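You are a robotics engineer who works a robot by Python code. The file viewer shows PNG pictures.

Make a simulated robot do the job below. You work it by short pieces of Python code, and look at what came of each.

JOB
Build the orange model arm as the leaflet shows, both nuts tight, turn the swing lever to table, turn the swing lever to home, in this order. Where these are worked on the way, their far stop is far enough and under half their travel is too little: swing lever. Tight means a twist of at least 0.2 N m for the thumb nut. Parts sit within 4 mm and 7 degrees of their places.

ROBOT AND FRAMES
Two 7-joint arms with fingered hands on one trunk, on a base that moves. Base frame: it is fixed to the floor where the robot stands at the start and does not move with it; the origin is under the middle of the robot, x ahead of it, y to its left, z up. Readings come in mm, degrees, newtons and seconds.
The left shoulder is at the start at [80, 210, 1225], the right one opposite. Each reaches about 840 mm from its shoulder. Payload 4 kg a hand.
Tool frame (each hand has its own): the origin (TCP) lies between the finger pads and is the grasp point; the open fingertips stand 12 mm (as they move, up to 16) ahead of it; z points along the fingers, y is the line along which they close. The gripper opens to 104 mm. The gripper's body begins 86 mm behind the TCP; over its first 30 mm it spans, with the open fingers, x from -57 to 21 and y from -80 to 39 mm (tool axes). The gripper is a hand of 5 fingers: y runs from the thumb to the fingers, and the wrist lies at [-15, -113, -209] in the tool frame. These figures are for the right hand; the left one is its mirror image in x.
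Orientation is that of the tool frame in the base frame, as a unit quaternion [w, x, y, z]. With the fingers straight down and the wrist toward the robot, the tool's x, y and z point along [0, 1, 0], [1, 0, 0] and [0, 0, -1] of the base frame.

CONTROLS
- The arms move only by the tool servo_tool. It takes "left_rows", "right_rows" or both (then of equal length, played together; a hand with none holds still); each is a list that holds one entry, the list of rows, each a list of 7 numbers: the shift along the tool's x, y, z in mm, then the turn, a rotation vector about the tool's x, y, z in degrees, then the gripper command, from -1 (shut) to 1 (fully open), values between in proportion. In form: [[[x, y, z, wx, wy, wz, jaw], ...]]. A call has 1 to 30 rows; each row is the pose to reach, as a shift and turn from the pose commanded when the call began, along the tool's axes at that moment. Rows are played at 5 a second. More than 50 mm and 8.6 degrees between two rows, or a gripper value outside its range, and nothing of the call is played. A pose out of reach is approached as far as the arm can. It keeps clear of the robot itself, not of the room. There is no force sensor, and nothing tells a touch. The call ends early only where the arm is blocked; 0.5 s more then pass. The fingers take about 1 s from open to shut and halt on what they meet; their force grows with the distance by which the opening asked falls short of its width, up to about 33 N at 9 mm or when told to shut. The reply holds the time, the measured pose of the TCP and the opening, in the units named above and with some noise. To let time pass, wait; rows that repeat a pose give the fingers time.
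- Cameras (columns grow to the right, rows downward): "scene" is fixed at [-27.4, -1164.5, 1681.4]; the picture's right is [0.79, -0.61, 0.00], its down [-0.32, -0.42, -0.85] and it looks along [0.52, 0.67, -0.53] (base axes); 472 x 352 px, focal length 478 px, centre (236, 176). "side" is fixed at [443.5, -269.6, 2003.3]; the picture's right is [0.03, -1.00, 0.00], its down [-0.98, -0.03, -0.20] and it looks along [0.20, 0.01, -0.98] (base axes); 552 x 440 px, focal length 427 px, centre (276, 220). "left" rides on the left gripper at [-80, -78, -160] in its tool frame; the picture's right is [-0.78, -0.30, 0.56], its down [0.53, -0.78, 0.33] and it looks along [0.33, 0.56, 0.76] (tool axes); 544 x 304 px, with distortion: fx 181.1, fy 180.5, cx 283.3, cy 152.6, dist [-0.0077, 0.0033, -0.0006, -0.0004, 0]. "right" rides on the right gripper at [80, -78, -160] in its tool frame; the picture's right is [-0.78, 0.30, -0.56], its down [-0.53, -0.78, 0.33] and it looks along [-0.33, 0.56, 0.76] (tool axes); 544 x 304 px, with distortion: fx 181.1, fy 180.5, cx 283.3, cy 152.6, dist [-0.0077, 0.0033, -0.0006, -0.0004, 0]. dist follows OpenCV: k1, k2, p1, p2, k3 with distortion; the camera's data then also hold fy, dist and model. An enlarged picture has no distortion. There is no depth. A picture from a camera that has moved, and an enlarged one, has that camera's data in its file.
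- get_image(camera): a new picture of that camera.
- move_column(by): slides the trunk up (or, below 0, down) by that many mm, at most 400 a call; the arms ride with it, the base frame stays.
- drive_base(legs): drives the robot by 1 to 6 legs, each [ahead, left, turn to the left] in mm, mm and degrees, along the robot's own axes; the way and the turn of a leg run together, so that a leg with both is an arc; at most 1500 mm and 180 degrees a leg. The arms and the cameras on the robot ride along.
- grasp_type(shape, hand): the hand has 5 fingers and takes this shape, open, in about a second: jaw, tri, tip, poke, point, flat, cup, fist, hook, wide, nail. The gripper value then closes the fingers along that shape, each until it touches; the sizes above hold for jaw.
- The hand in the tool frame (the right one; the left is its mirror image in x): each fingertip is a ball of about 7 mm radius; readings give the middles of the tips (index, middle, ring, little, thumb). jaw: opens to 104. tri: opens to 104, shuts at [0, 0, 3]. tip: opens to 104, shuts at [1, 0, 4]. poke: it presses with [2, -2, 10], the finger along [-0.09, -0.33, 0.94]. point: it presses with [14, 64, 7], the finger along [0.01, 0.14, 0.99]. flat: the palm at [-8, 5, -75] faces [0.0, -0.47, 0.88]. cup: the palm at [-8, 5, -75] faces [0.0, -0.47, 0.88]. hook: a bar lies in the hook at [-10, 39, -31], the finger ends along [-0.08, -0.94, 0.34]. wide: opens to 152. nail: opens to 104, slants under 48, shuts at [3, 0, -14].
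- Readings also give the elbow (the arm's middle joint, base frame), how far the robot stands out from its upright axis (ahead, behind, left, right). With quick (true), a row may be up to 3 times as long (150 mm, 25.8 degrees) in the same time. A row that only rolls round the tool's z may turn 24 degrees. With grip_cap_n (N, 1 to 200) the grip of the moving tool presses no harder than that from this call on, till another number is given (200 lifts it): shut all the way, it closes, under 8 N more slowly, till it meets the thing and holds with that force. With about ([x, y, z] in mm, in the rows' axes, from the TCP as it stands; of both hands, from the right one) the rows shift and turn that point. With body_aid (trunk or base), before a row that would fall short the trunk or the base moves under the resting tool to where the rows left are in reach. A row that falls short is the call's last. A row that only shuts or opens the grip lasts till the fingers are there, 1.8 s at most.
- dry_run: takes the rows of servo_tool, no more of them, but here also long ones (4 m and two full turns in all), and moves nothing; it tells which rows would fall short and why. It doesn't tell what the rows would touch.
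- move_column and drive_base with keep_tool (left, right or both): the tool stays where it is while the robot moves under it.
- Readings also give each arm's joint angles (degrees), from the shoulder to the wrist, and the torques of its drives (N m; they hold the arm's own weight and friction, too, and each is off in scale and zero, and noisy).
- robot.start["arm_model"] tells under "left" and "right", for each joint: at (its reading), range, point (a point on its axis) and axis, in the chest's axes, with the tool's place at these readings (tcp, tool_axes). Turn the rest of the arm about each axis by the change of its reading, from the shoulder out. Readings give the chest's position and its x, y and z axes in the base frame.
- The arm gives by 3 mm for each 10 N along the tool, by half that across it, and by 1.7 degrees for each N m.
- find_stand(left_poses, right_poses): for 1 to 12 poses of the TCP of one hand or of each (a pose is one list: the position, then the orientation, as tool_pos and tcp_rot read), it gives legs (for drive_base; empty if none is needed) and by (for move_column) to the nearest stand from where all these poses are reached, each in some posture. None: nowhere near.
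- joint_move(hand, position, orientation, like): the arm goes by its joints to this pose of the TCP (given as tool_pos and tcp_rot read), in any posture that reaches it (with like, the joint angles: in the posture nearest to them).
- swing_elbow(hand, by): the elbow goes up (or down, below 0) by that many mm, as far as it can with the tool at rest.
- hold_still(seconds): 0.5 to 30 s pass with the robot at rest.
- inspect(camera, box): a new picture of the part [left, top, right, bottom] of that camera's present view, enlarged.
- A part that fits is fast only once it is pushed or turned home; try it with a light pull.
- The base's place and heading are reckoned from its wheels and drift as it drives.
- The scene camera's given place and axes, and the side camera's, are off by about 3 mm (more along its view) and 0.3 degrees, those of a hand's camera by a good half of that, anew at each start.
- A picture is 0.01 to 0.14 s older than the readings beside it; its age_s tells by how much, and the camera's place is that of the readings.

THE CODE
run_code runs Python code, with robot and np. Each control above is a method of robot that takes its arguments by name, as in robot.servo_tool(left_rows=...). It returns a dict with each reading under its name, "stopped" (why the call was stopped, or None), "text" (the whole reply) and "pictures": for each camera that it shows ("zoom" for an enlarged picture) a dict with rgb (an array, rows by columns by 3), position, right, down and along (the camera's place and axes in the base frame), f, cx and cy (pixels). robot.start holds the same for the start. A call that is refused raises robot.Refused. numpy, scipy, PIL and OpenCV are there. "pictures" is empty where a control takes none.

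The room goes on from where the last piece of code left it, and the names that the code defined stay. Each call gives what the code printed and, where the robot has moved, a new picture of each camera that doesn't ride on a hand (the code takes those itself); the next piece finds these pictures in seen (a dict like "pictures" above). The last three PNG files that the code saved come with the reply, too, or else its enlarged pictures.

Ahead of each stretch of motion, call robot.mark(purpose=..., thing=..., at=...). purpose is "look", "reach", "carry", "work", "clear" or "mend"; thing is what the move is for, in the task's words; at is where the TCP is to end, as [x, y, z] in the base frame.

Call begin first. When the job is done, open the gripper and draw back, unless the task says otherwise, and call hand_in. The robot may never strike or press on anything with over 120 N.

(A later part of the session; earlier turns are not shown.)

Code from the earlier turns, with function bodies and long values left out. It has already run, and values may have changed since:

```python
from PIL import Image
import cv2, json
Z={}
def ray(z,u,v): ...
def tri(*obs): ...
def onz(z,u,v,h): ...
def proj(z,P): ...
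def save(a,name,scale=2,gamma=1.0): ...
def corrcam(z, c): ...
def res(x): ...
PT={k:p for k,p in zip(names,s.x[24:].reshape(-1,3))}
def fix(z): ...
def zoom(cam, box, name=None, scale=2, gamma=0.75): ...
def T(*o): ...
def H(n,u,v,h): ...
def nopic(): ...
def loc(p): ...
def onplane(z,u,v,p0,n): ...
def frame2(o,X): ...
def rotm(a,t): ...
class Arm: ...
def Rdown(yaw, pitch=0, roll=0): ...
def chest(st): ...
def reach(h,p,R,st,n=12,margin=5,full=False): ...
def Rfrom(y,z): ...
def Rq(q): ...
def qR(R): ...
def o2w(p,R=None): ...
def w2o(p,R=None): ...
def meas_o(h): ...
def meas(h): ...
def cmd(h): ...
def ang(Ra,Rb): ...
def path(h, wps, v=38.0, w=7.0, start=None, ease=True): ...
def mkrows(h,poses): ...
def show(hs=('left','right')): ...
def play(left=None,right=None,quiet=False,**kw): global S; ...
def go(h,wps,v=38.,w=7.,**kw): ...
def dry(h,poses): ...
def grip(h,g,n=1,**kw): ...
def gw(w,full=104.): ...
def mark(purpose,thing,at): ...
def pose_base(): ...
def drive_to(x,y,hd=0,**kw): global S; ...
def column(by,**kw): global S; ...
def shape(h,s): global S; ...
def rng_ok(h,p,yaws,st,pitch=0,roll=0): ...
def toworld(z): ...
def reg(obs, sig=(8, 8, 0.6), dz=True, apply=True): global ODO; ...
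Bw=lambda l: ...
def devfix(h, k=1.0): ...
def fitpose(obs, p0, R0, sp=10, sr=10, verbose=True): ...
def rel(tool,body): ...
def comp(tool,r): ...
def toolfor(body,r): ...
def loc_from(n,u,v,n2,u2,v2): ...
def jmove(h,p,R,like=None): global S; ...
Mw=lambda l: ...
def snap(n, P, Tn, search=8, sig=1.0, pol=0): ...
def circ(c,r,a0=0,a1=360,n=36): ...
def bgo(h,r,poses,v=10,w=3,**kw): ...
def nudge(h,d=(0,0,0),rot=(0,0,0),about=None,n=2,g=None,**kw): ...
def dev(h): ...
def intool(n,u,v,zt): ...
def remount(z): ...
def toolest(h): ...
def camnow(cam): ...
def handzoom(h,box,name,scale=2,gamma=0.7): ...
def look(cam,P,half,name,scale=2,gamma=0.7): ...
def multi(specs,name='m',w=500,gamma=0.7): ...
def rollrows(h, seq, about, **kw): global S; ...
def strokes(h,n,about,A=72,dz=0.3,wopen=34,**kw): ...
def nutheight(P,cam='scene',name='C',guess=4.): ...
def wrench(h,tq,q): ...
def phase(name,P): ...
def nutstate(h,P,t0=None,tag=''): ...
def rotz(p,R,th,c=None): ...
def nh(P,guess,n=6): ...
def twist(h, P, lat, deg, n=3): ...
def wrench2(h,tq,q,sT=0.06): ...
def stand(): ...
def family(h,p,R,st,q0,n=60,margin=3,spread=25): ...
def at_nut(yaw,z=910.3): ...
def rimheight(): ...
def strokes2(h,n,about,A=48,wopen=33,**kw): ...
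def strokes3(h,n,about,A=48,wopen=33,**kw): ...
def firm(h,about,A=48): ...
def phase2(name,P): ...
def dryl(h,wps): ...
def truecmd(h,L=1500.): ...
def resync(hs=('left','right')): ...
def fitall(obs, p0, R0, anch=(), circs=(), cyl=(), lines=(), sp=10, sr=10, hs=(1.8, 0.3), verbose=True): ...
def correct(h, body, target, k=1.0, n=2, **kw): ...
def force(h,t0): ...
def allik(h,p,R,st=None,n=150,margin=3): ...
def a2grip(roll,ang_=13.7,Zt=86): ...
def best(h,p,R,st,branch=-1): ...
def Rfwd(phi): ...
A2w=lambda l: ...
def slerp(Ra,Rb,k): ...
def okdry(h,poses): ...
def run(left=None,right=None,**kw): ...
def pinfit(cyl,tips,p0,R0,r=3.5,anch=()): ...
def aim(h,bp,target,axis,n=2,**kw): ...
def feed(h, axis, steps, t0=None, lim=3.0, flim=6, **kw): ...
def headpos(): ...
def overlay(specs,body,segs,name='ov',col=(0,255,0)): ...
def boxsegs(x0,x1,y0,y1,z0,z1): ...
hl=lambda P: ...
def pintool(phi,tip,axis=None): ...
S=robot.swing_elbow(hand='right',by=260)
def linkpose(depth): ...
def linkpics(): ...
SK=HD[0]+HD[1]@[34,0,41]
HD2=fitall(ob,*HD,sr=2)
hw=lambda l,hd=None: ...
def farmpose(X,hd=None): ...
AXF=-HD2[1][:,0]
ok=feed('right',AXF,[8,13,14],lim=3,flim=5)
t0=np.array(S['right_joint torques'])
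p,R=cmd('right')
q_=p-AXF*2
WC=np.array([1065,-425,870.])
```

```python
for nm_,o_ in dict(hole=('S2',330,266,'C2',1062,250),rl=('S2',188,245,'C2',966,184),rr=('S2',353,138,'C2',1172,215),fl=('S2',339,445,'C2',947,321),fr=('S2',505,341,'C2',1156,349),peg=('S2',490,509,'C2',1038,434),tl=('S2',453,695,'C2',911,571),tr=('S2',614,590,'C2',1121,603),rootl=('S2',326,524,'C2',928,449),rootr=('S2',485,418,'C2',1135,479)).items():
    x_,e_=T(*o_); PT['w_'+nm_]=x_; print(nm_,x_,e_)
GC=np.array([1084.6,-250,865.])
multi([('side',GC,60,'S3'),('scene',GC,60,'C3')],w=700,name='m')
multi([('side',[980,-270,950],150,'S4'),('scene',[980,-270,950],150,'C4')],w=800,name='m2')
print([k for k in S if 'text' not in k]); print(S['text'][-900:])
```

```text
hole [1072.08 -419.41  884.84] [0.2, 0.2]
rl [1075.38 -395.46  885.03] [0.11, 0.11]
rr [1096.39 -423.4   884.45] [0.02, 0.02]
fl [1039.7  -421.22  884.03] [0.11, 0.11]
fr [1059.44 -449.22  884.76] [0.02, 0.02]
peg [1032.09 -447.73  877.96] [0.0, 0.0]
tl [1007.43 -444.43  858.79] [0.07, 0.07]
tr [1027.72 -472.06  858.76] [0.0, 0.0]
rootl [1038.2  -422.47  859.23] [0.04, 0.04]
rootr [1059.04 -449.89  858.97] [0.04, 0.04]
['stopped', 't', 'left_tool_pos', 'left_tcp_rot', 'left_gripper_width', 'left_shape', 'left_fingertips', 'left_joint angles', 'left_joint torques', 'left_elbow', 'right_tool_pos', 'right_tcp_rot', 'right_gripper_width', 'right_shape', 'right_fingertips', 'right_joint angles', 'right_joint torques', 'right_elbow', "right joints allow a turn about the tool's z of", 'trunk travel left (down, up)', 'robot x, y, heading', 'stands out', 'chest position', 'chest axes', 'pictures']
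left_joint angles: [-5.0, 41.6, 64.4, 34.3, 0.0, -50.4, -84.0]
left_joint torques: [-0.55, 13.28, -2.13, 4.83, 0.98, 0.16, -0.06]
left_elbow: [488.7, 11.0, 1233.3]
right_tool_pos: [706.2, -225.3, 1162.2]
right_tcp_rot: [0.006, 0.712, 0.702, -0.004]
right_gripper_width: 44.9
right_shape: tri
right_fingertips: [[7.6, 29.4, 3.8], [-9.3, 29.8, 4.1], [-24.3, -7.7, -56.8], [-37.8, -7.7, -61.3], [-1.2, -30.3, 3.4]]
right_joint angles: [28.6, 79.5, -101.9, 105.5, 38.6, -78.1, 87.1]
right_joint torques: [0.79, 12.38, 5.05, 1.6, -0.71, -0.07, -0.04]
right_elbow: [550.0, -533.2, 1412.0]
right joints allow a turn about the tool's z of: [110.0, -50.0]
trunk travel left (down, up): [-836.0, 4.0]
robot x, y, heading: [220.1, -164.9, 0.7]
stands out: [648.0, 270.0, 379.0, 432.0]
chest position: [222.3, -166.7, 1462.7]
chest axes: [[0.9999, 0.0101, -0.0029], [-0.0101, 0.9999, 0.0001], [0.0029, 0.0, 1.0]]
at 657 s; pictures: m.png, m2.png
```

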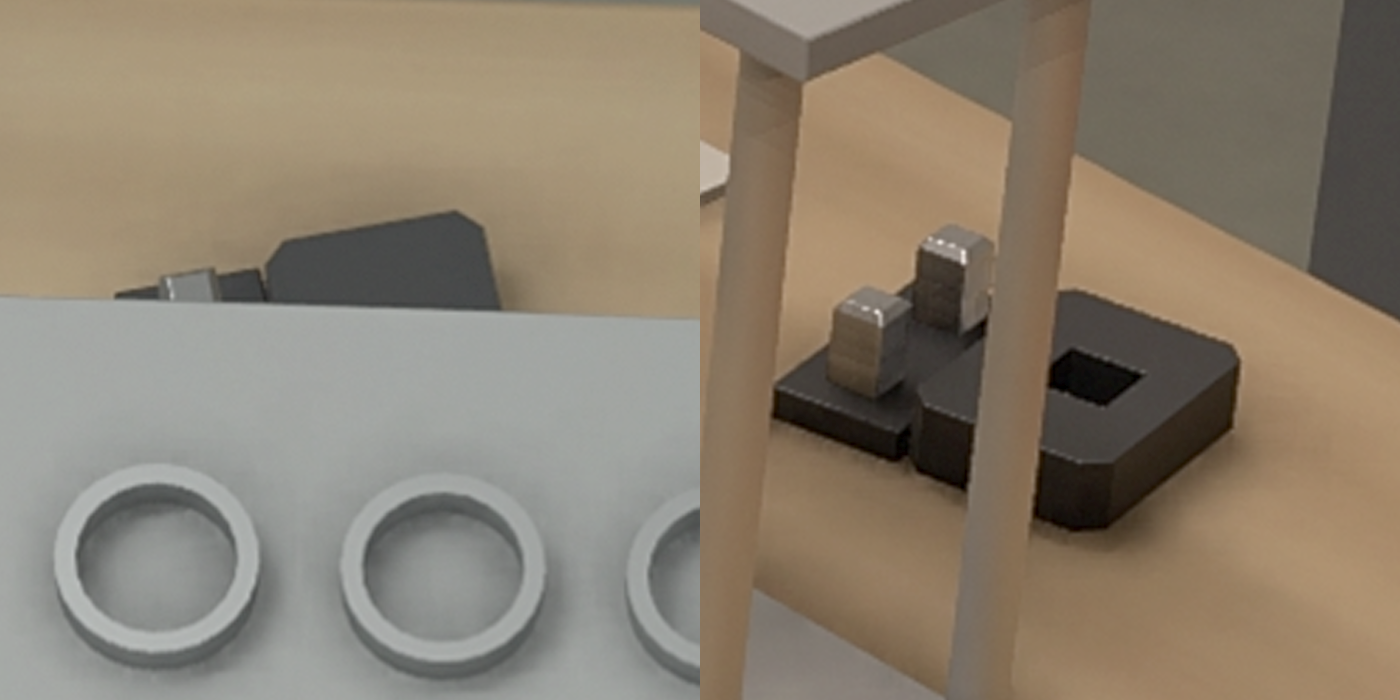

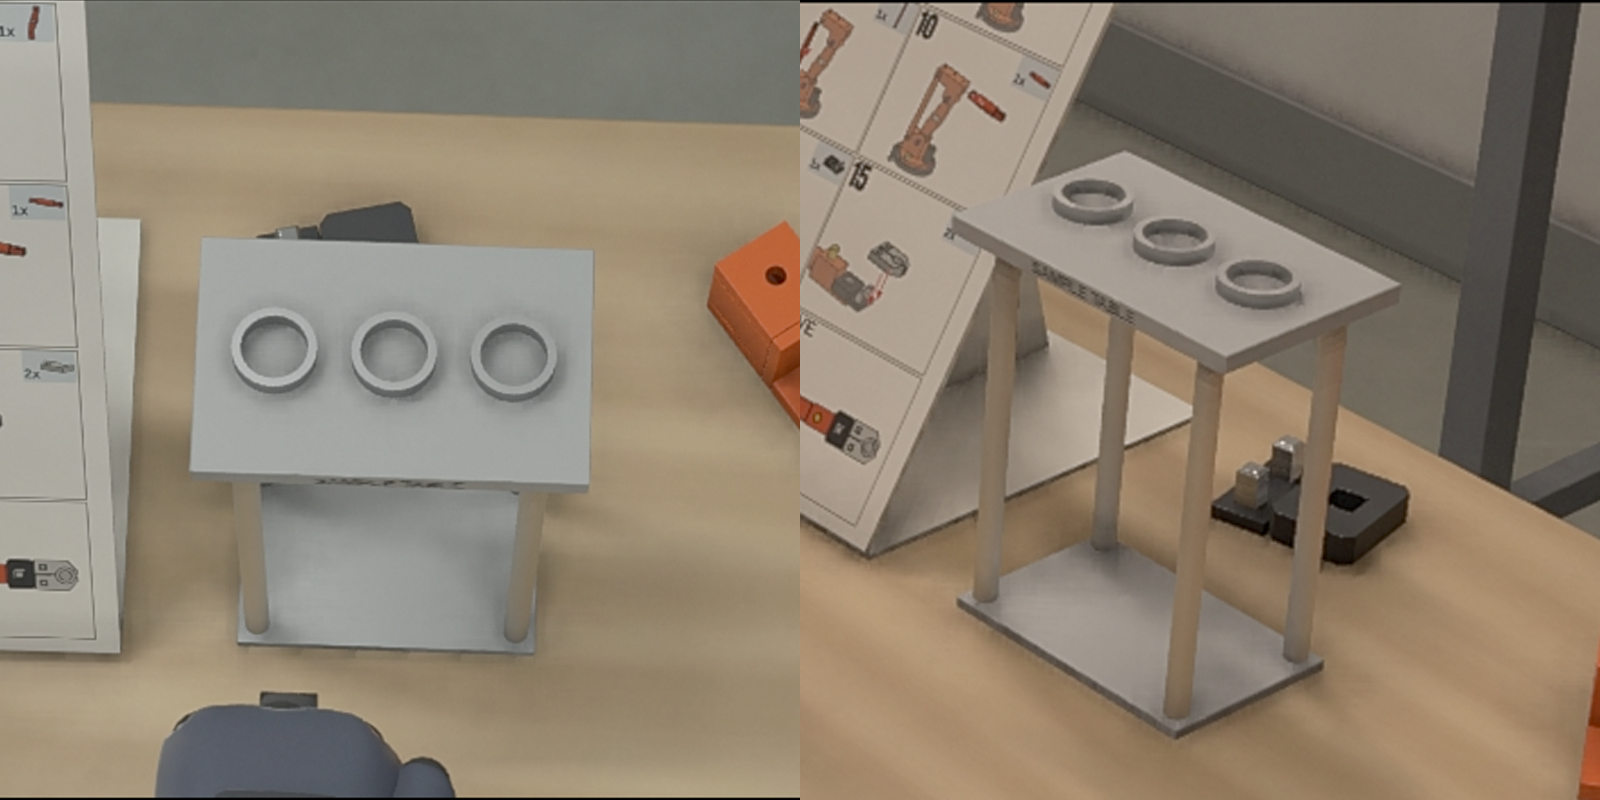

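```python
for o_ in [('S3',457,211,'C3',1232,345),('S3',483,227,'C3',1240,358),('S3',284,241,'C3',1079,290),('S3',266,264,'C3',1059,294),('S3',190,285,'C3',952,236)]: print(T(*o_))
zt=865.2
G={k_:H('C3',u,v,zt) for k_,(u,v) in dict(h1=(1072,348),h2=(1145,374),h3=(1106,405),nr1=(1113,463),nr2=(1078,462),nl1=(924,404),nl2=(919,386),fr1=(1232,345),fr2=(1240,358),fl1=(1079,290),fl2=(1059,294)).items()}
for k_ in G: print(k_,G[k_])
print('pegs',H('C3',870,298,875.5),H('C3',952,236,875.5),'plate',H('C3',776,387,857.5),H('C3',898,433,857.5),H('C3',776,416,851),H('C3',898,461,851),H('S3',116,293,857.5),H('S3',259,269,857.5))
for o_ in [('S4',202,238,'C4',1124,152),('S4',594,251,'C4',1399,284),('S4',590,484,'C4',1227,361),('S4',191,470,'C4',952,216)]: print('top',T(*o_))
print('legs',H('C4',1296,657,855),H('C4',1178,712,855),H('C4',1104,545,855),H('C4',987,596,855))
print('leaflet foot',H('S4',120,653,851),H('S4',141,220,851),'far edge',H('S4',400,113,851))
zoom('scene',[0,0,472,352],'all_scene',3);
```

```text
(array([1111.44, -267.5 ,  864.51]), [0.16, 0.16])
(array([1108.2 , -272.07,  865.17]), [0.14, 0.14])
(array([1105.12, -237.97,  864.2 ]), [0.03, 0.03])
(array([1102.09, -235.36,  862.99]), [0.68, 0.68])
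(array([1090.2 , -222.03,  873.4 ]), [0.92, 0.92])
h1 [1087.81 -252.07  865.2 ]
h2 [1091.06 -265.79  865.2 ]
h3 [1078.01 -268.83  865.2 ]
nr1 [1064.57 -282.69  865.2 ]
nr2 [1060.17 -278.85  865.2 ]
nl1 [1053.86 -249.61  865.2 ]
nl2 [1057.63 -244.9   865.2 ]
fr1 [1110.26 -268.24  865.2 ]
fr2 [1107.98 -272.09  865.2 ]
fl1 [1103.69 -239.1   865.2 ]
fl2 [1099.92 -237.92  865.2 ]
pegs [1059.18 -230.72  875.5 ] [1086.1  -224.42  875.5 ] plate [1048.21 -221.35  857.5 ] [1053.39 -245.02  857.5 ] [1049.53 -220.85  851.  ] [1055.03 -244.3   851.  ] [1098.26 -209.1   857.5 ] [1103.6  -233.65  857.5 ]
top (array([1004.96, -197.92, 1018.13]), [0.28, 0.28])
top (array([1004.36, -337.04, 1018.43]), [0.17, 0.17])
top (array([ 916.56, -337.18, 1016.3 ]), [0.2, 0.2])
top (array([ 916.36, -197.65, 1017.85]), [0.44, 0.44])
legs [ 993.38 -318.8   855.  ] [ 930.47 -318.1   855.  ] [ 994.27 -214.38  855.  ] [ 930.86 -214.03  855.  ]
leaflet foot [ 916.5  -160.33  851.  ] [1107.63 -160.09  851.  ] far edge [1160.17 -266.23  851.  ]
at 657 s; pictures: all_scene.png
```

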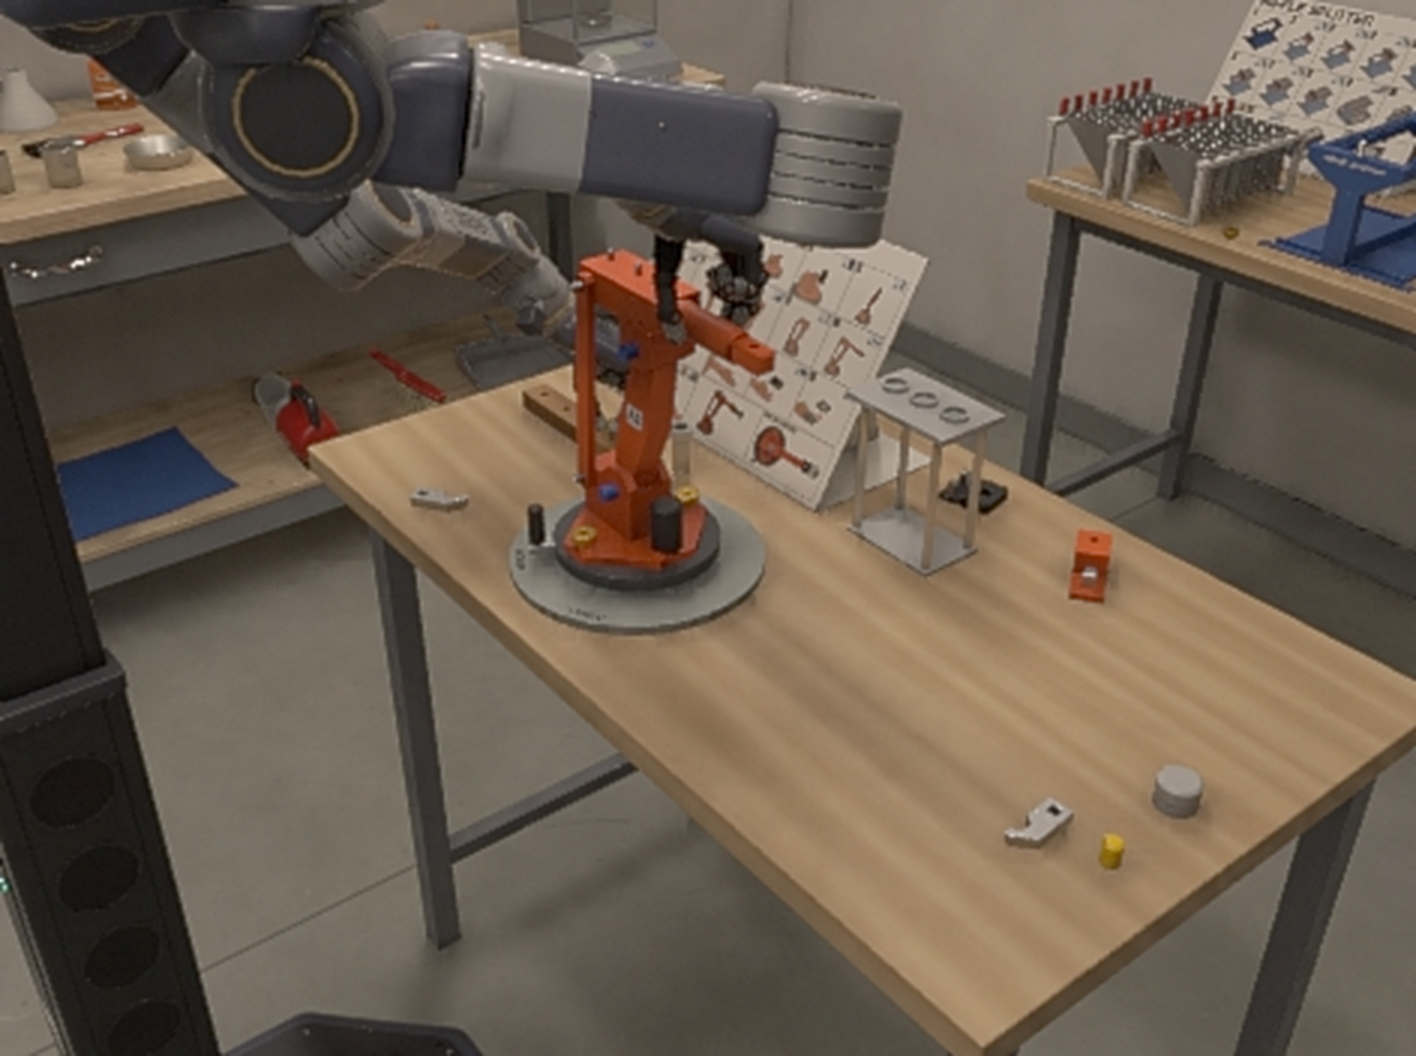

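```python
def handcaps(w,h='right'):
    a=w/2+7
    C=[((9,a,3.5),(10,a+10,-13),7.5),((10,a+10,-13),(12,a*0.8+19,-37),9),((12,a*0.8+19,-37),(12,20,-82),10),
       ((-9,a,3.5),(-9,a+10,-13),7.5),((-9,a+10,-13),(-8,a*0.8+21,-38),9),((-8,a*0.8+21,-38),(-7,22,-84),10),
       ((-25,-7,-58),(-27,22,-38),9),((-27,22,-38),(-26,20,-84),10),((-37,-8,-62),(-45,14,-45),9),((-45,14,-45),(-45,14,-88),11),
       ((0,-a,3),(2,-a-10,-15),7.5),((2,-a-10,-15),(4,-a*0.7-22,-47),10),((4,-a*0.7-22,-47),(6,-42,-95),16),
       ((6,15,-90),(0,-55,-140),18),((-17,15,-92),(-15,-55,-140),20),((-42,10,-92),(-30,-55,-140),17),
       ((-15,-70,-150),(-15,-113,-209),42),((20,-85,-170),(80,-85,-172),10),((80,-82,-166),(80,-82,-166),24)]
    s=np.array([1 if h=='right' else -1,1,1]); return [(np.array(x)*s,np.array(y)*s,r) for x,y,r in C]
def handpts(p,R,w,h='right'):
    P=[];r_=[]
    for x,y,r in handcaps(w,h):
        for k in np.linspace(0,1,6): P.append(p+R@(x+(y-x)*k)); r_.append(r)
    return np.array(P),np.array(r_)
def boxd(P,lo,hi): return np.linalg.norm(np.maximum(np.maximum(np.array(lo)-P,P-np.array(hi)),0),axis=1)
OBST={'stop':([916,-337,1010],[1005,-197,1024]),'sbase':([921,-326,851],[1001,-206,855]),'leg1':([989,-323,851],[998,-314,1010]),'leg2':([926,-323,851],[935,-314,1010]),'leg3':([989,-219,851],[999,-210,1010]),'leaf':([916,-160,851],[1110,260,1125])}
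def clear(p,R,w,h='right'):
    P,r_=handpts(p,R,w,h); d={k:float((boxd(P,*b)-r_).min()) for k,b in OBST.items()}; k=min(d,key=d.get)
    far=np.linalg.norm(P-p,axis=1)>w/2+35
    return k,round(d[k],1),round(float((P[far,2]-r_[far]).min()-851),1)
pm_,Rm_=meas('right'); c=pm_+[-50,0,100]
multi([('side',c,170,'S'),('scene',c,170,'C')],w=800,name='m')
im=(255*(Z['S']['rgb']/255.)**0.7).astype(np.uint8).copy(); P,r_=handpts(pm_,Rm_,45)
for n in 'SC':
    for P_,rr_ in zip(P,r_):
        u=proj(Z[n],P_); cv2.circle(im,(int(u[0]),int(u[1])),int(rr_*Z[n]['f']/((P_-Z[n]['position'])@Z[n]['along'])),(0,255,0),1,cv2.LINE_AA)
Image.fromarray(im).save('ov.png')
multi([('side',[260,-165,900],200,'S5'),('scene',[200,-165,900],200,'C5')],w=600,name='m2')
```

```text
at 657 s; pictures: m.png, ov.png, m2.png
```

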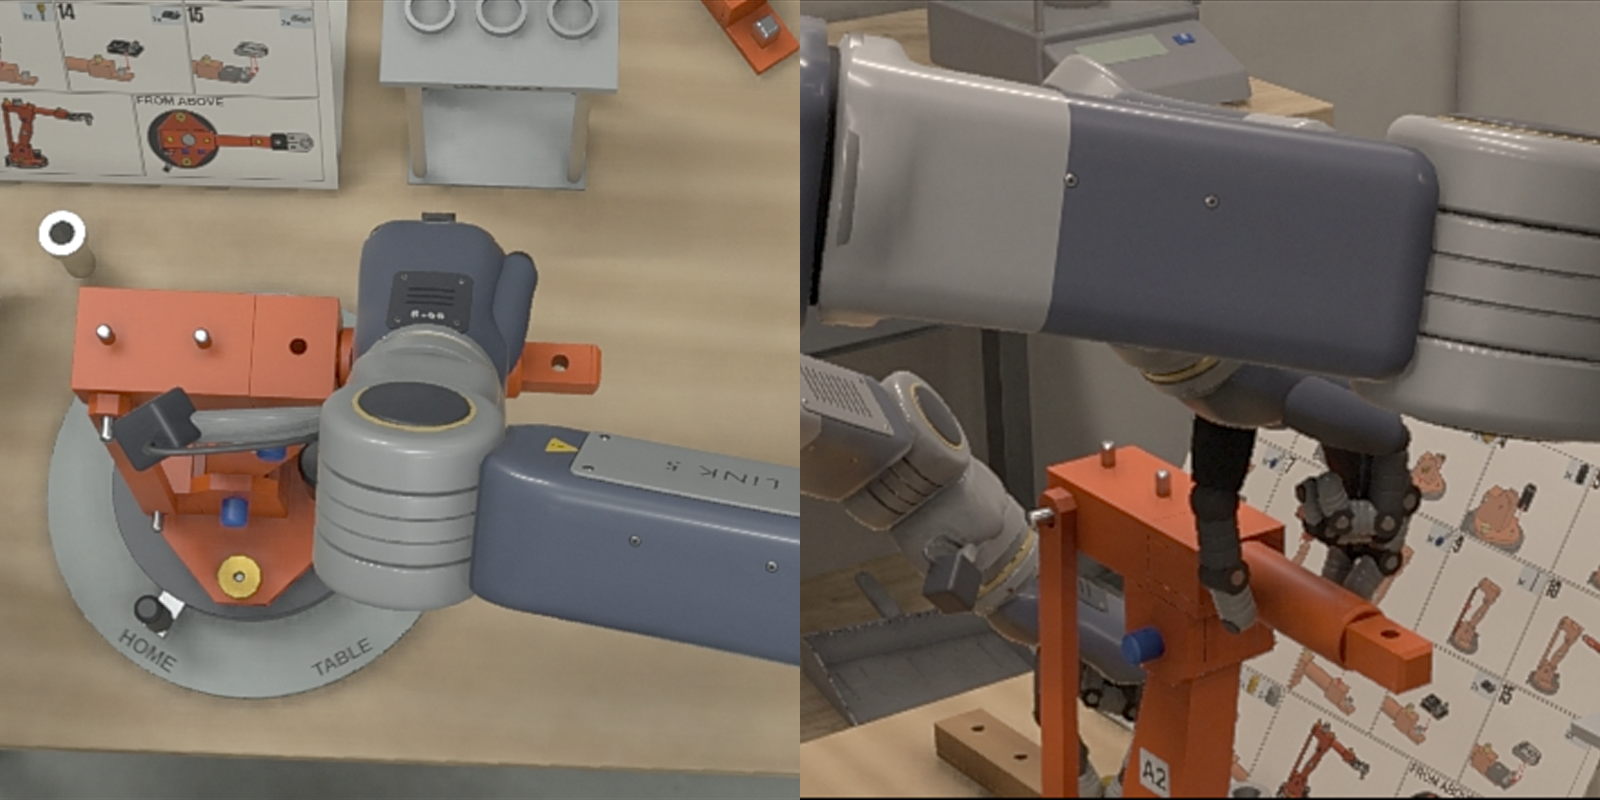

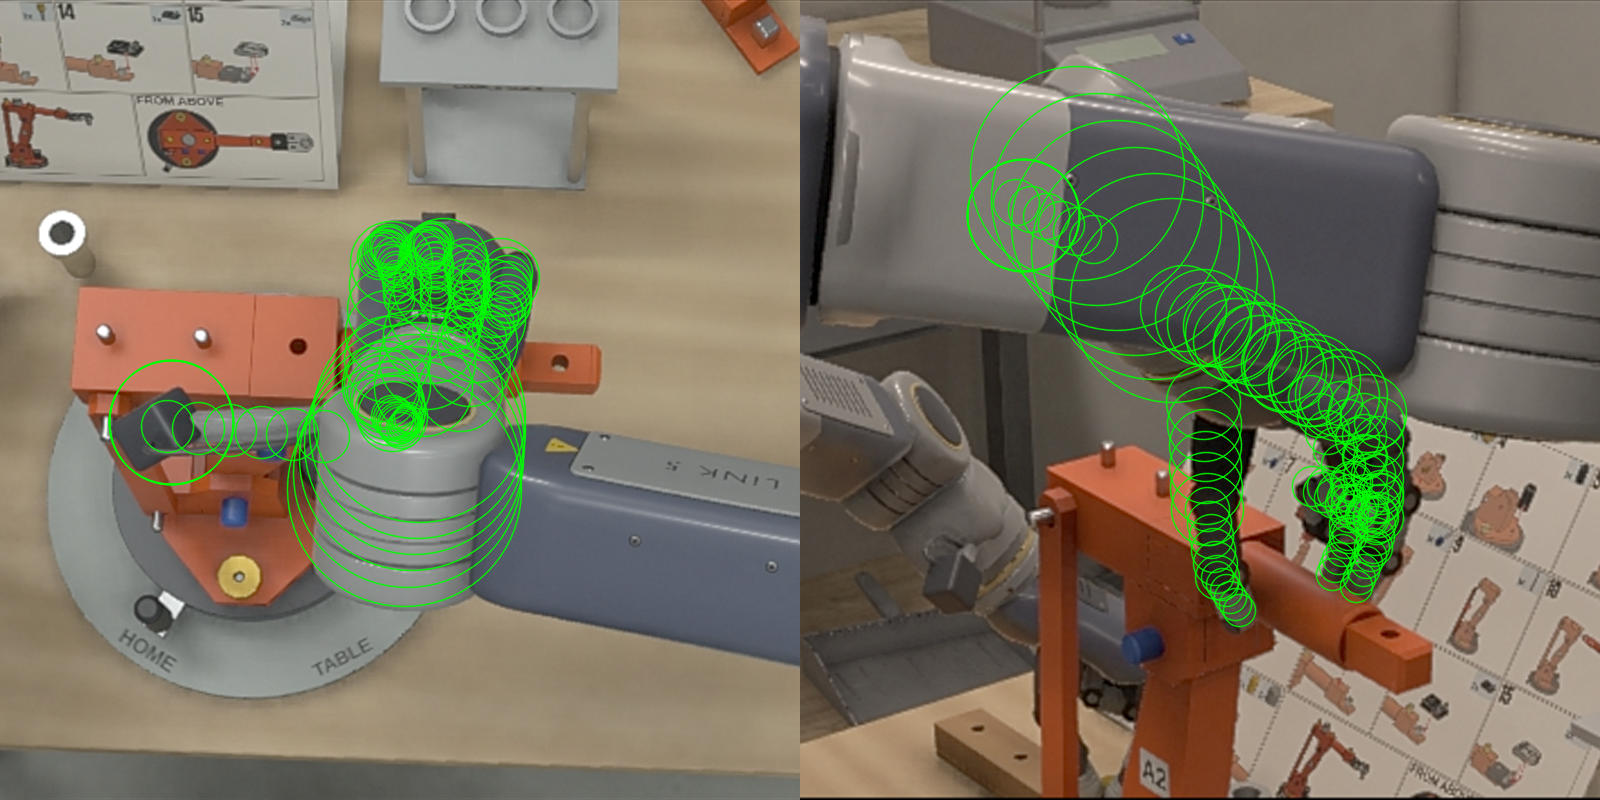

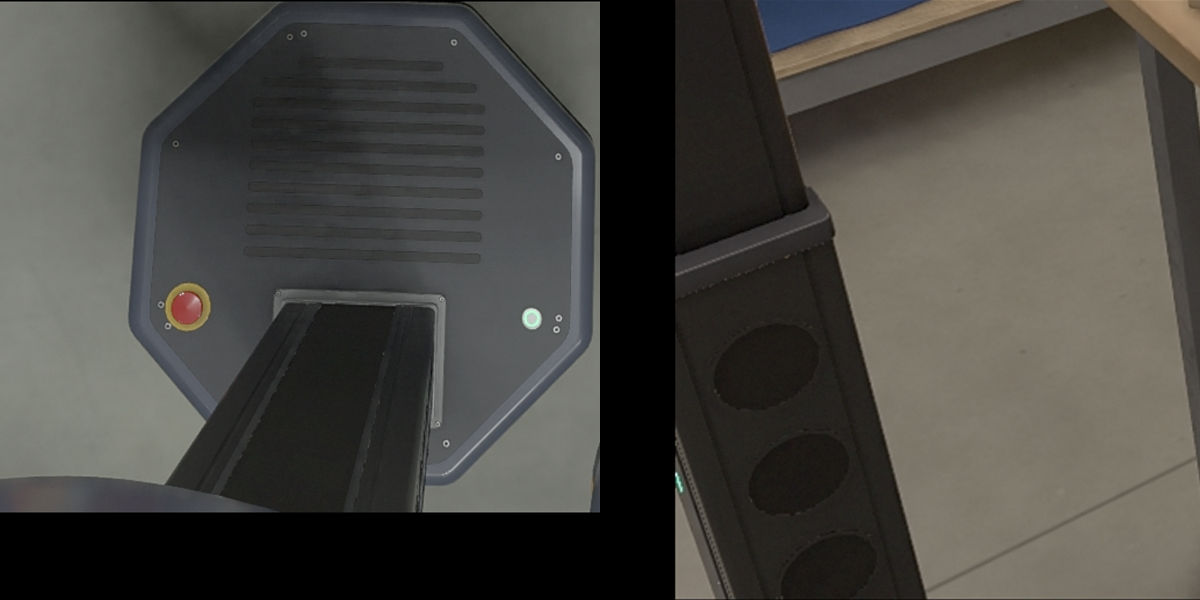

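```python
gy=102.8; GX=np.array([np.cos(np.radians(gy)),np.sin(np.radians(gy)),0]); GRt=np.array([GX,np.cross([0,0,1],GX),[0,0,1]]).T; GO=np.array([1082.5,-259.8,851.])
for k_ in G: print(k_,(GRt.T@(G[k_]-GO)).round(1),end='; ')
print('peg',GRt.T@(H('C3',870,298,873.5)-GO),GRt.T@(H('C3',952,236,873.5)-GO),'plate',GRt.T@(H('C3',776,387,857)-GO))
wx=(PT['w_tl']+PT['w_tr']+PT['w_fl']+PT['w_fr'])/4-(PT['w_rl']+PT['w_rr'])/2; wx[2]=0; wx/=np.linalg.norm(wx); WR=np.array([wx,np.cross([0,0,1],wx),[0,0,1]]).T; WO=np.array([1072.1,-419.4,884.7])
for k_ in PT:
    if k_.startswith('w_'): print(k_,(WR.T@(PT[k_]-WO)).round(1),end='; ')
wyaw=np.degrees(np.arctan2(wx[1],wx[0])); print(wyaw)
for lat in (-13.8,13.8):
  for roll in (0,5,10,15):
    print('block lat',lat,'roll',roll,clear(GO+GRt@[11,lat,14],Rdown(gy,6,roll),72))
for roll in (20,30,35,40,45):
    print('wrist roll',roll,clear(WO+WR@[5,0,-13],Rdown(wyaw+90,0,roll),52))
for st in [(480,-400,30,1250),(480,-400,45,1300),(480,-400,45,1350),(480,-400,60,1350),(480,-450,45,1300),(450,-400,45,1300)]:
    print(st,best('right',GO+GRt@[11,-13.8,14],Rdown(gy,6,5),st),best('right',WO+WR@[5,0,-13],Rdown(wyaw+90,0,35),st))
```

```text
h1 [ 6.4 -6.9 14.2]; h2 [-7.7 -7.  14.2]; h3 [-7.8  6.4 14.2]; nr1 [-18.4  22.6  14.2]; nr2 [-13.6  26.   14.2]; nl1 [16.3 25.7 14.2]; nl2 [20.  21.  14.2]; fr1 [-14.4 -25.2  14.2]; fr2 [-17.6 -22.1  14.2]; fl1 [ 15.5 -25.3  14.2]; fl2 [ 17.5 -21.8  14.2]; peg [35.19 13.16 22.5 ] [ 35.36 -14.56  22.5 ] plate [45.51 24.16  6.  ]
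w_hole [ 0.  -0.   0.1]; w_rl [-16.6 -17.6   0.3]; w_rr [-17.5  17.4  -0.2]; w_fl [ 27.4 -17.3  -0.7]; w_fr [27.6 16.9  0.1]; w_peg [49.  -0.2 -6.7]; w_tl [ 67.2 -17.2 -25.9]; w_tr [ 66.7  17.1 -25.9]; w_rootl [ 29.4 -17.2 -25.5]; w_rootr [ 28.3  17.2 -25.7]; -144.5093832033445
block lat -13.8 roll 0 ('stop', 15.9, 49.1)
block lat -13.8 roll 5 ('leaf', 23.6, 49.2)
block lat -13.8 roll 10 ('leaf', 22.8, 49.0)
block lat -13.8 roll 15 ('leaf', 21.9, 44.4)
block lat 13.8 roll 0 ('stop', 5.8, 49.1)
block lat 13.8 roll 5 ('stop', 9.6, 49.2)
block lat 13.8 roll 10 ('stop', 19.3, 49.0)
block lat 13.8 roll 15 ('leaf', 28.0, 44.4)
wrist roll 20 ('stop', 12.9, 36.6)
wrist roll 30 ('stop', 17.4, 26.2)
wrist roll 35 ('stop', 22.4, 20.8)
wrist roll 40 ('stop', 28.0, 15.2)
wrist roll 45 ('stop', 34.0, 9.7)
(480, -400, 30, 1250) [  27.   63.  -67.   33.  101.  -72.  -80.  918. -548. 1107.] [ -46.    2.   48.  101.  -37.  -68.   98.  640. -542.  950.]
(480, -400, 45, 1300) [  54.   56.  -77.   43.  103.  -67.  -82.  926. -550. 1131.] [  98.   48. -126.  101.  -11.  -77.  152.  813. -686. 1110.]
(480, -400, 45, 1350) [  49.   55.  -80.   31.  111.  -64.  -92.  927. -526. 1176.] [  89.   51. -133.   92.  -10.  -74.  166.  849. -670. 1172.]
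(480, -400, 60, 1350) [  77.   59. -101.   43.  125.  -60.  -94.  945. -530. 1201.] None
(480, -450, 45, 1300) [  46.   63.  -91.   37.  122.  -60.  -83.  953. -564. 1166.] [  96.   32. -116.   98.  -21.  -80.  139.  776. -683. 1051.]
(450, -400, 45, 1300) [  48.   66.  -97.   30.  131.  -65.  -92.  928. -525. 1180.] [ 100.   42. -118.   97.  -13.  -73.  141.  759. -671. 1083.]
at 657 s; pictures: none, as the robot has not moved
```

```python
YH=H('S',298,346,1175.6); print('hole',YH)
p,R=cmd('right')
pr=path('right',[(p+[0,-4,40],R,gw(50),18),(np.array([725,-330,1225.]),Rdown(22),gw(70)),(np.array([760,-450,1200.]),Rdown(60),gw(84))])
p,R=cmd('left')
pl=path('left',[(p+[0,0,34],R,-1,12),(np.array([800,60,1080.]),R,-1),(np.array([755,-30,1235.]),R,-1),(YH+[4,28,72],R,-1),(YH+[0,0,56],R,-1,14)])
print(len(pl),len(pr),dryl('left',[(x[0],x[1]) for x in pl[::2]]+[(YH+[0,0,15],R)]))
mark('carry','yellow pin',YH+[0,0,15])
run(left=pl,right=pr)
c=YH+[0,0,20]
multi([('left',c,45,'L'),('side',c,45,'S'),('scene',c,45,'C')],w=600,name='m'); print(S['left_fingertips'])
```

```text
hole [ 703.54 -175.97 1175.6 ]
19 13 every row is in reach
left at [ 704.22 -175.71 1230.9 ] dev [ 0.68  0.26 -0.7 ] rot [ 0.1   0.06 -0.14] w 8.6 q [-63.  49.  52. 102. -25. -95. -31.] el [ 383. -157. 1253.]
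right at [ 760.55 -449.64 1201.  ] dev [0.55 0.36 1.  ] rot [ 0.08 -0.14 -0.25] w 85.9 q [ 60.  79. -86.  74. 107. -66. -53.] el [ 433. -642. 1402.]
[[-6.0, 1.8, 1.9], [12.5, 13.9, 3.8], [24.9, -4.4, -65.3], [36.9, -5.2, -69.1], [0.1, -7.5, 2.1]]
at 661 s; pictures: scene, side, m.png
```

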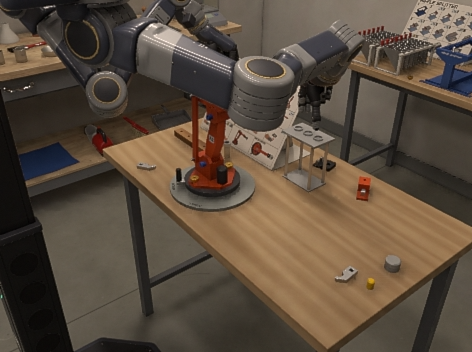

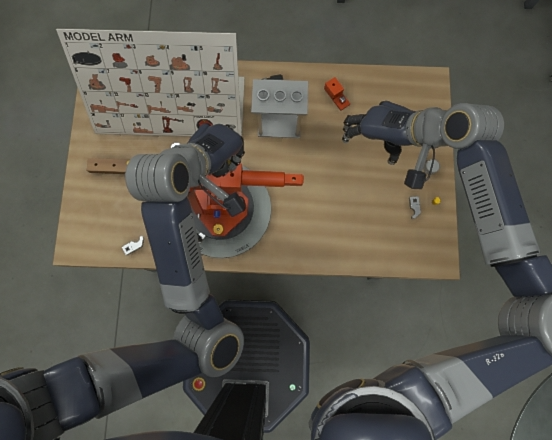

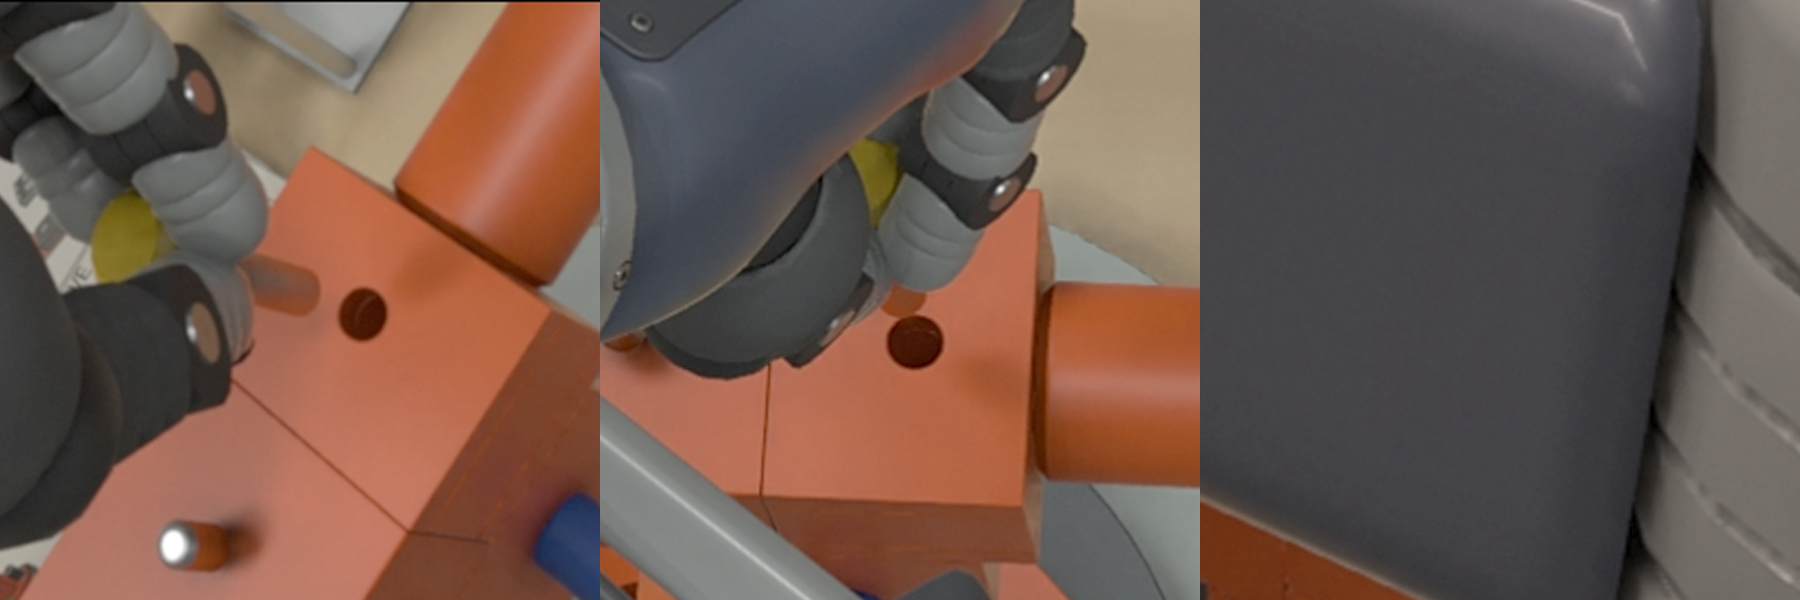

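```python
zh=1175.6
A_=[('L',H('S',915,342,zh),362,314),('L',H('S',1040,191,zh),312,146),('L',H('S',1022,505,zh),551,309),('L',H('S',762,496,zh),408,531)]
pm_,Rm_=meas('left')
bp=fitall([('L',[0,0,0],305,293),('S',[0,0,0],903,298),('L',[0,0,-44],128,238)],pm_+Rm_@[6,0,43],Rm_,anch=A_,cyl=[('L',[0,0,0],[0,0,1],3.5,u,v) for u,v in [(255,252),(308,269),(258,302),(298,316)]]+[('S',[0,0,-44],[0,0,1],7.5,898,160)],sr=6)
YH=A_[0][1]; print(bp[0],bp[1][:,2],YH-bp[0],rel((pm_,Rm_),bp)[0])
multi([('left',YH+[0,0,33],28,'L2'),('side',YH+[0,0,33],28,'S2')],w=700,name='m2'); print(S['left_fingertips'])
overlay(['L2','S2'],bp,[((0,0,0),(0,0,-44))])
```

```text
fit shift [-2.59 -5.53  5.19] rot [-3.02  2.25  0.  ] sd [1.16 0.42 2.71 0.72 1.25 6.  ] 
 cams ['left'] [-0.29  0.89 -0.92 -0.01 -0.08 -0.22] 
 res [-0.  -0.1 -0.1  0.1 -0.   0.3  0.  -0.  -0.2  0.2 -0.3  0.1  0.  -0.2 -0.1 -0.  -0.1  0.2  0.1]
[ 704.6  -175.98 1193.09] [-0.04 -0.05 -1.  ] [ -1.3   -0.3  -17.49] [-0.08  0.53 37.8 ]
[[-6.0, 1.8, 1.9], [12.5, 13.9, 3.8], [24.9, -4.4, -65.3], [36.9, -5.2, -69.1], [0.1, -7.5, 2.1]]
at 661 s; pictures: m2.png, ov.png
```

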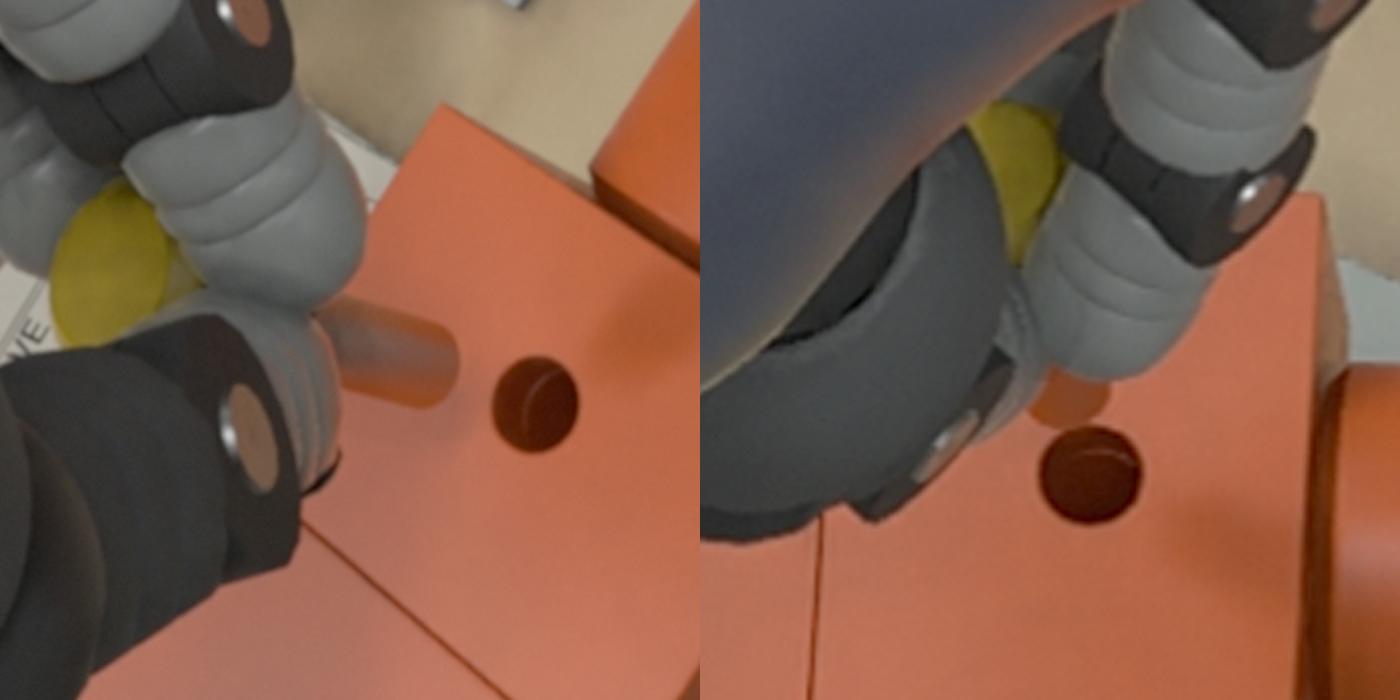

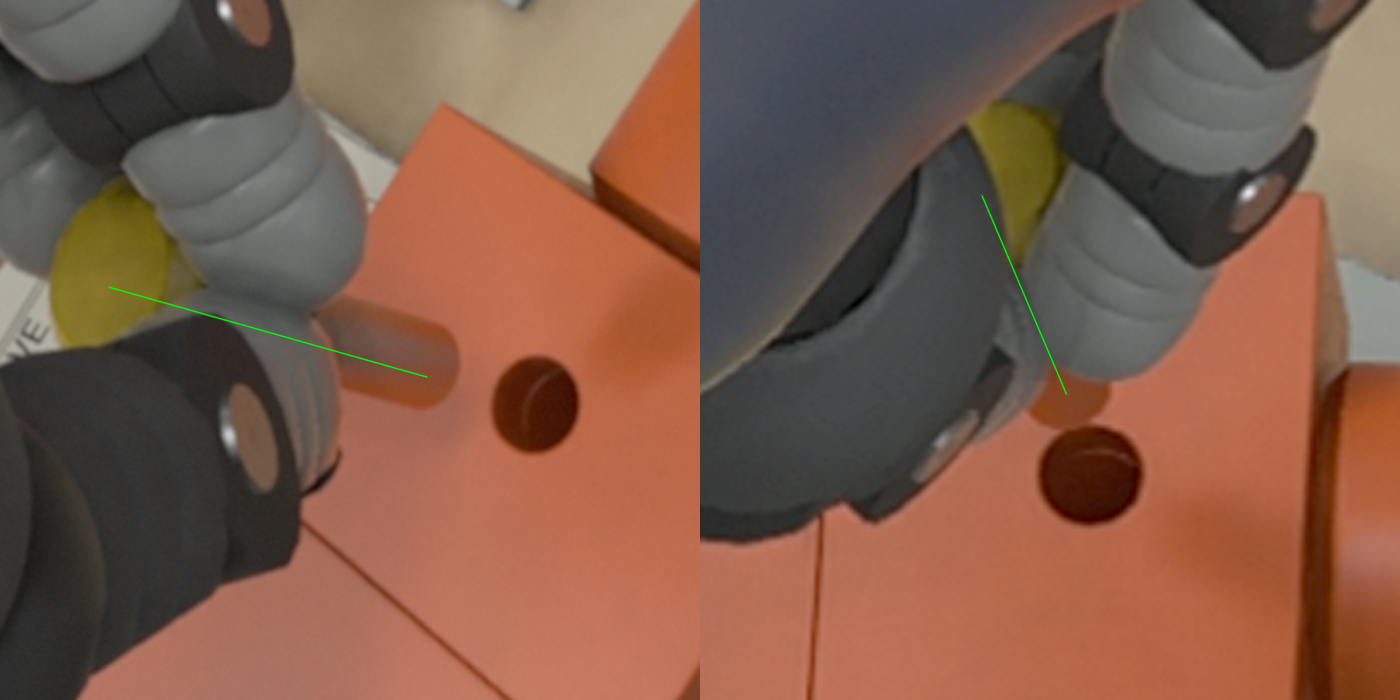

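```python
mark('look','yellow pin',cmd('right')[0])
S=robot.swing_elbow(hand='right',by=120); print(S['stopped']); show(); print(S['left_fingertips'])
c=YH+[0,0,25]
multi([('left',c,38,'L'),('side',c,38,'S'),('scene',c,38,'C')],w=600,name='m')
```

```text
None
left at [ 704.42 -175.61 1233.2 ] dev [0.88 0.35 1.6 ] rot [ 0.1   0.06 -0.14] w 8.3 q [-63.  49.  52. 102. -25. -96. -31.] el [ 385. -158. 1251.]
right at [ 760.25 -449.63 1201.3 ] dev [0.25 0.37 1.3 ] rot [ 0.11 -0.03 -0.25] w 86.0 q [  57.  100. -114.   74.  142.  -49.  -66.] el [ 451. -630. 1514.]
[[-7.0, -0.4, 1.1], [11.6, 12.8, 2.8], [24.9, -4.4, -65.3], [36.9, -5.2, -69.1], [1.3, -8.4, 1.9]]
at 663 s; pictures: scene, side, m.png
```

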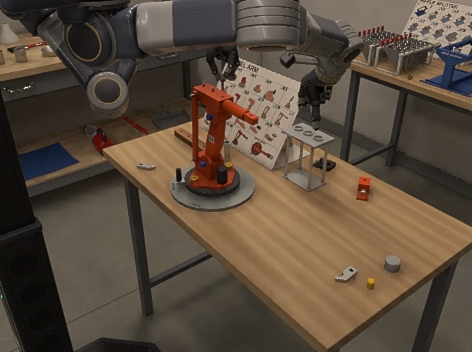

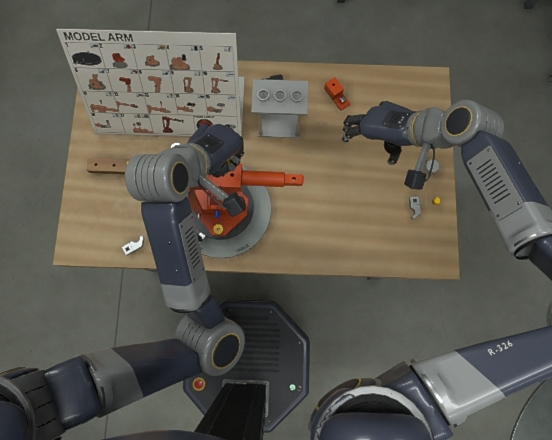

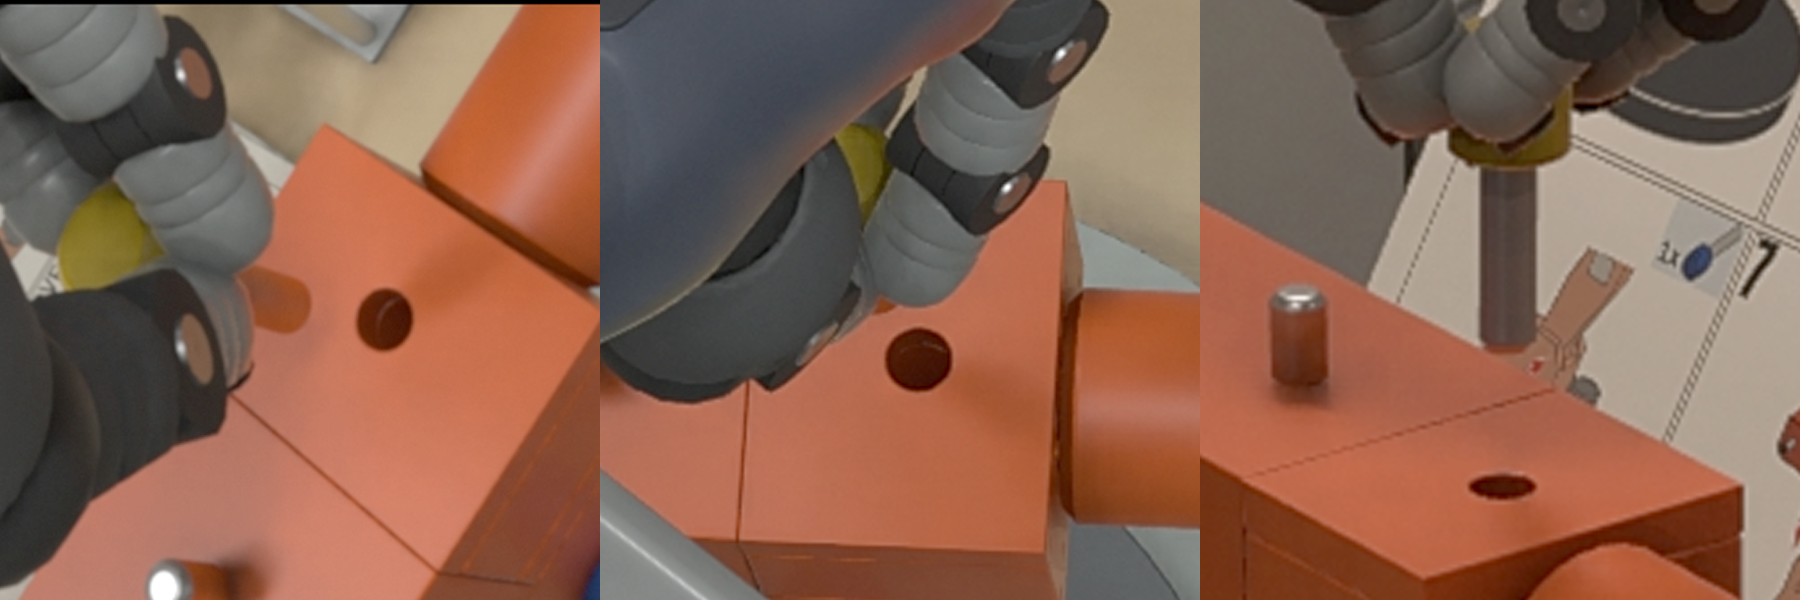

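```python
YH,e=T('S',919,359,'C',1502,486); zh=YH[2]; print(YH,e)
A_=[('L',YH,385,319),('L',H('S',1065,182,zh),326,124),('L',H('S',739,540,zh),439,574)]
pm_,Rm_=meas('left')
bp=fitall([('L',[0,0,0],292,304),('C',[0,0,0],1507,347),('L',[0,0,-42.6],103,240)],*bp,anch=A_,cyl=[('L',[0,0,0],[0,0,1],3.5,u,v) for u,v in [(262,265),(298,277),(255,325),(285,334)]]+[('C',[0,0,0],[0,0,1],3.5,u,v) for u,v in [(1480,180),(1479,340),(1536,180),(1535,340)]],sr=6)
print(bp[0],bp[1][:,2],YH-bp[0])
mark('work','yellow pin',YH+[0,0,15])
DN=np.array([0,0,-1.])
aim('left',bp,YH+[0,0,2.5],DN,n=3,grip_cap_n=7); print(S['left_fingertips'])
c=YH+[0,0,15]
multi([('left',c,38,'L'),('side',c,38,'S'),('scene',c,38,'C')],w=600,name='m'); overlay(['L','S','C'],(YH,np.eye(3)),[((0,0,0),(0,0,30))])
```

```text
[ 703.38 -176.17 1175.43] [0.08, 0.08]
fit shift [ 2.53  3.43 -0.74] rot [ 2.28 -0.65 -0.05] sd [0.4  0.42 0.51 0.75 0.86 5.99] 
 cams ['left'] [ 0.25  1.37  0.25 -0.1  -0.05 -0.11] 
 res [ 0.2  0.3  0.1 -0.1 -0.   0.   0.1  0.3  0.3  0.2  0.1  0.1  0.   0.   0.   0.1 -0.3 -0.1  0.1 -0.2]
[ 707.13 -172.55 1192.35] [-0.03 -0.01 -1.  ] [ -3.75  -3.62 -16.92]
left at [ 699.07 -179.04 1216.1 ] dev [ 0.41  0.99 -0.92] rot [-0.05  0.15 -0.14] w 7.1 q [-67.  45.  54. 104. -24. -92. -30.] el [ 366. -151. 1241.]
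[[-7.7, 0.8, 1.9], [9.2, 14.0, 3.4], [24.9, -4.4, -65.3], [36.9, -5.2, -69.1], [1.9, -11.6, 2.1]]
at 664 s; pictures: scene, side, m.png, ov.png
```

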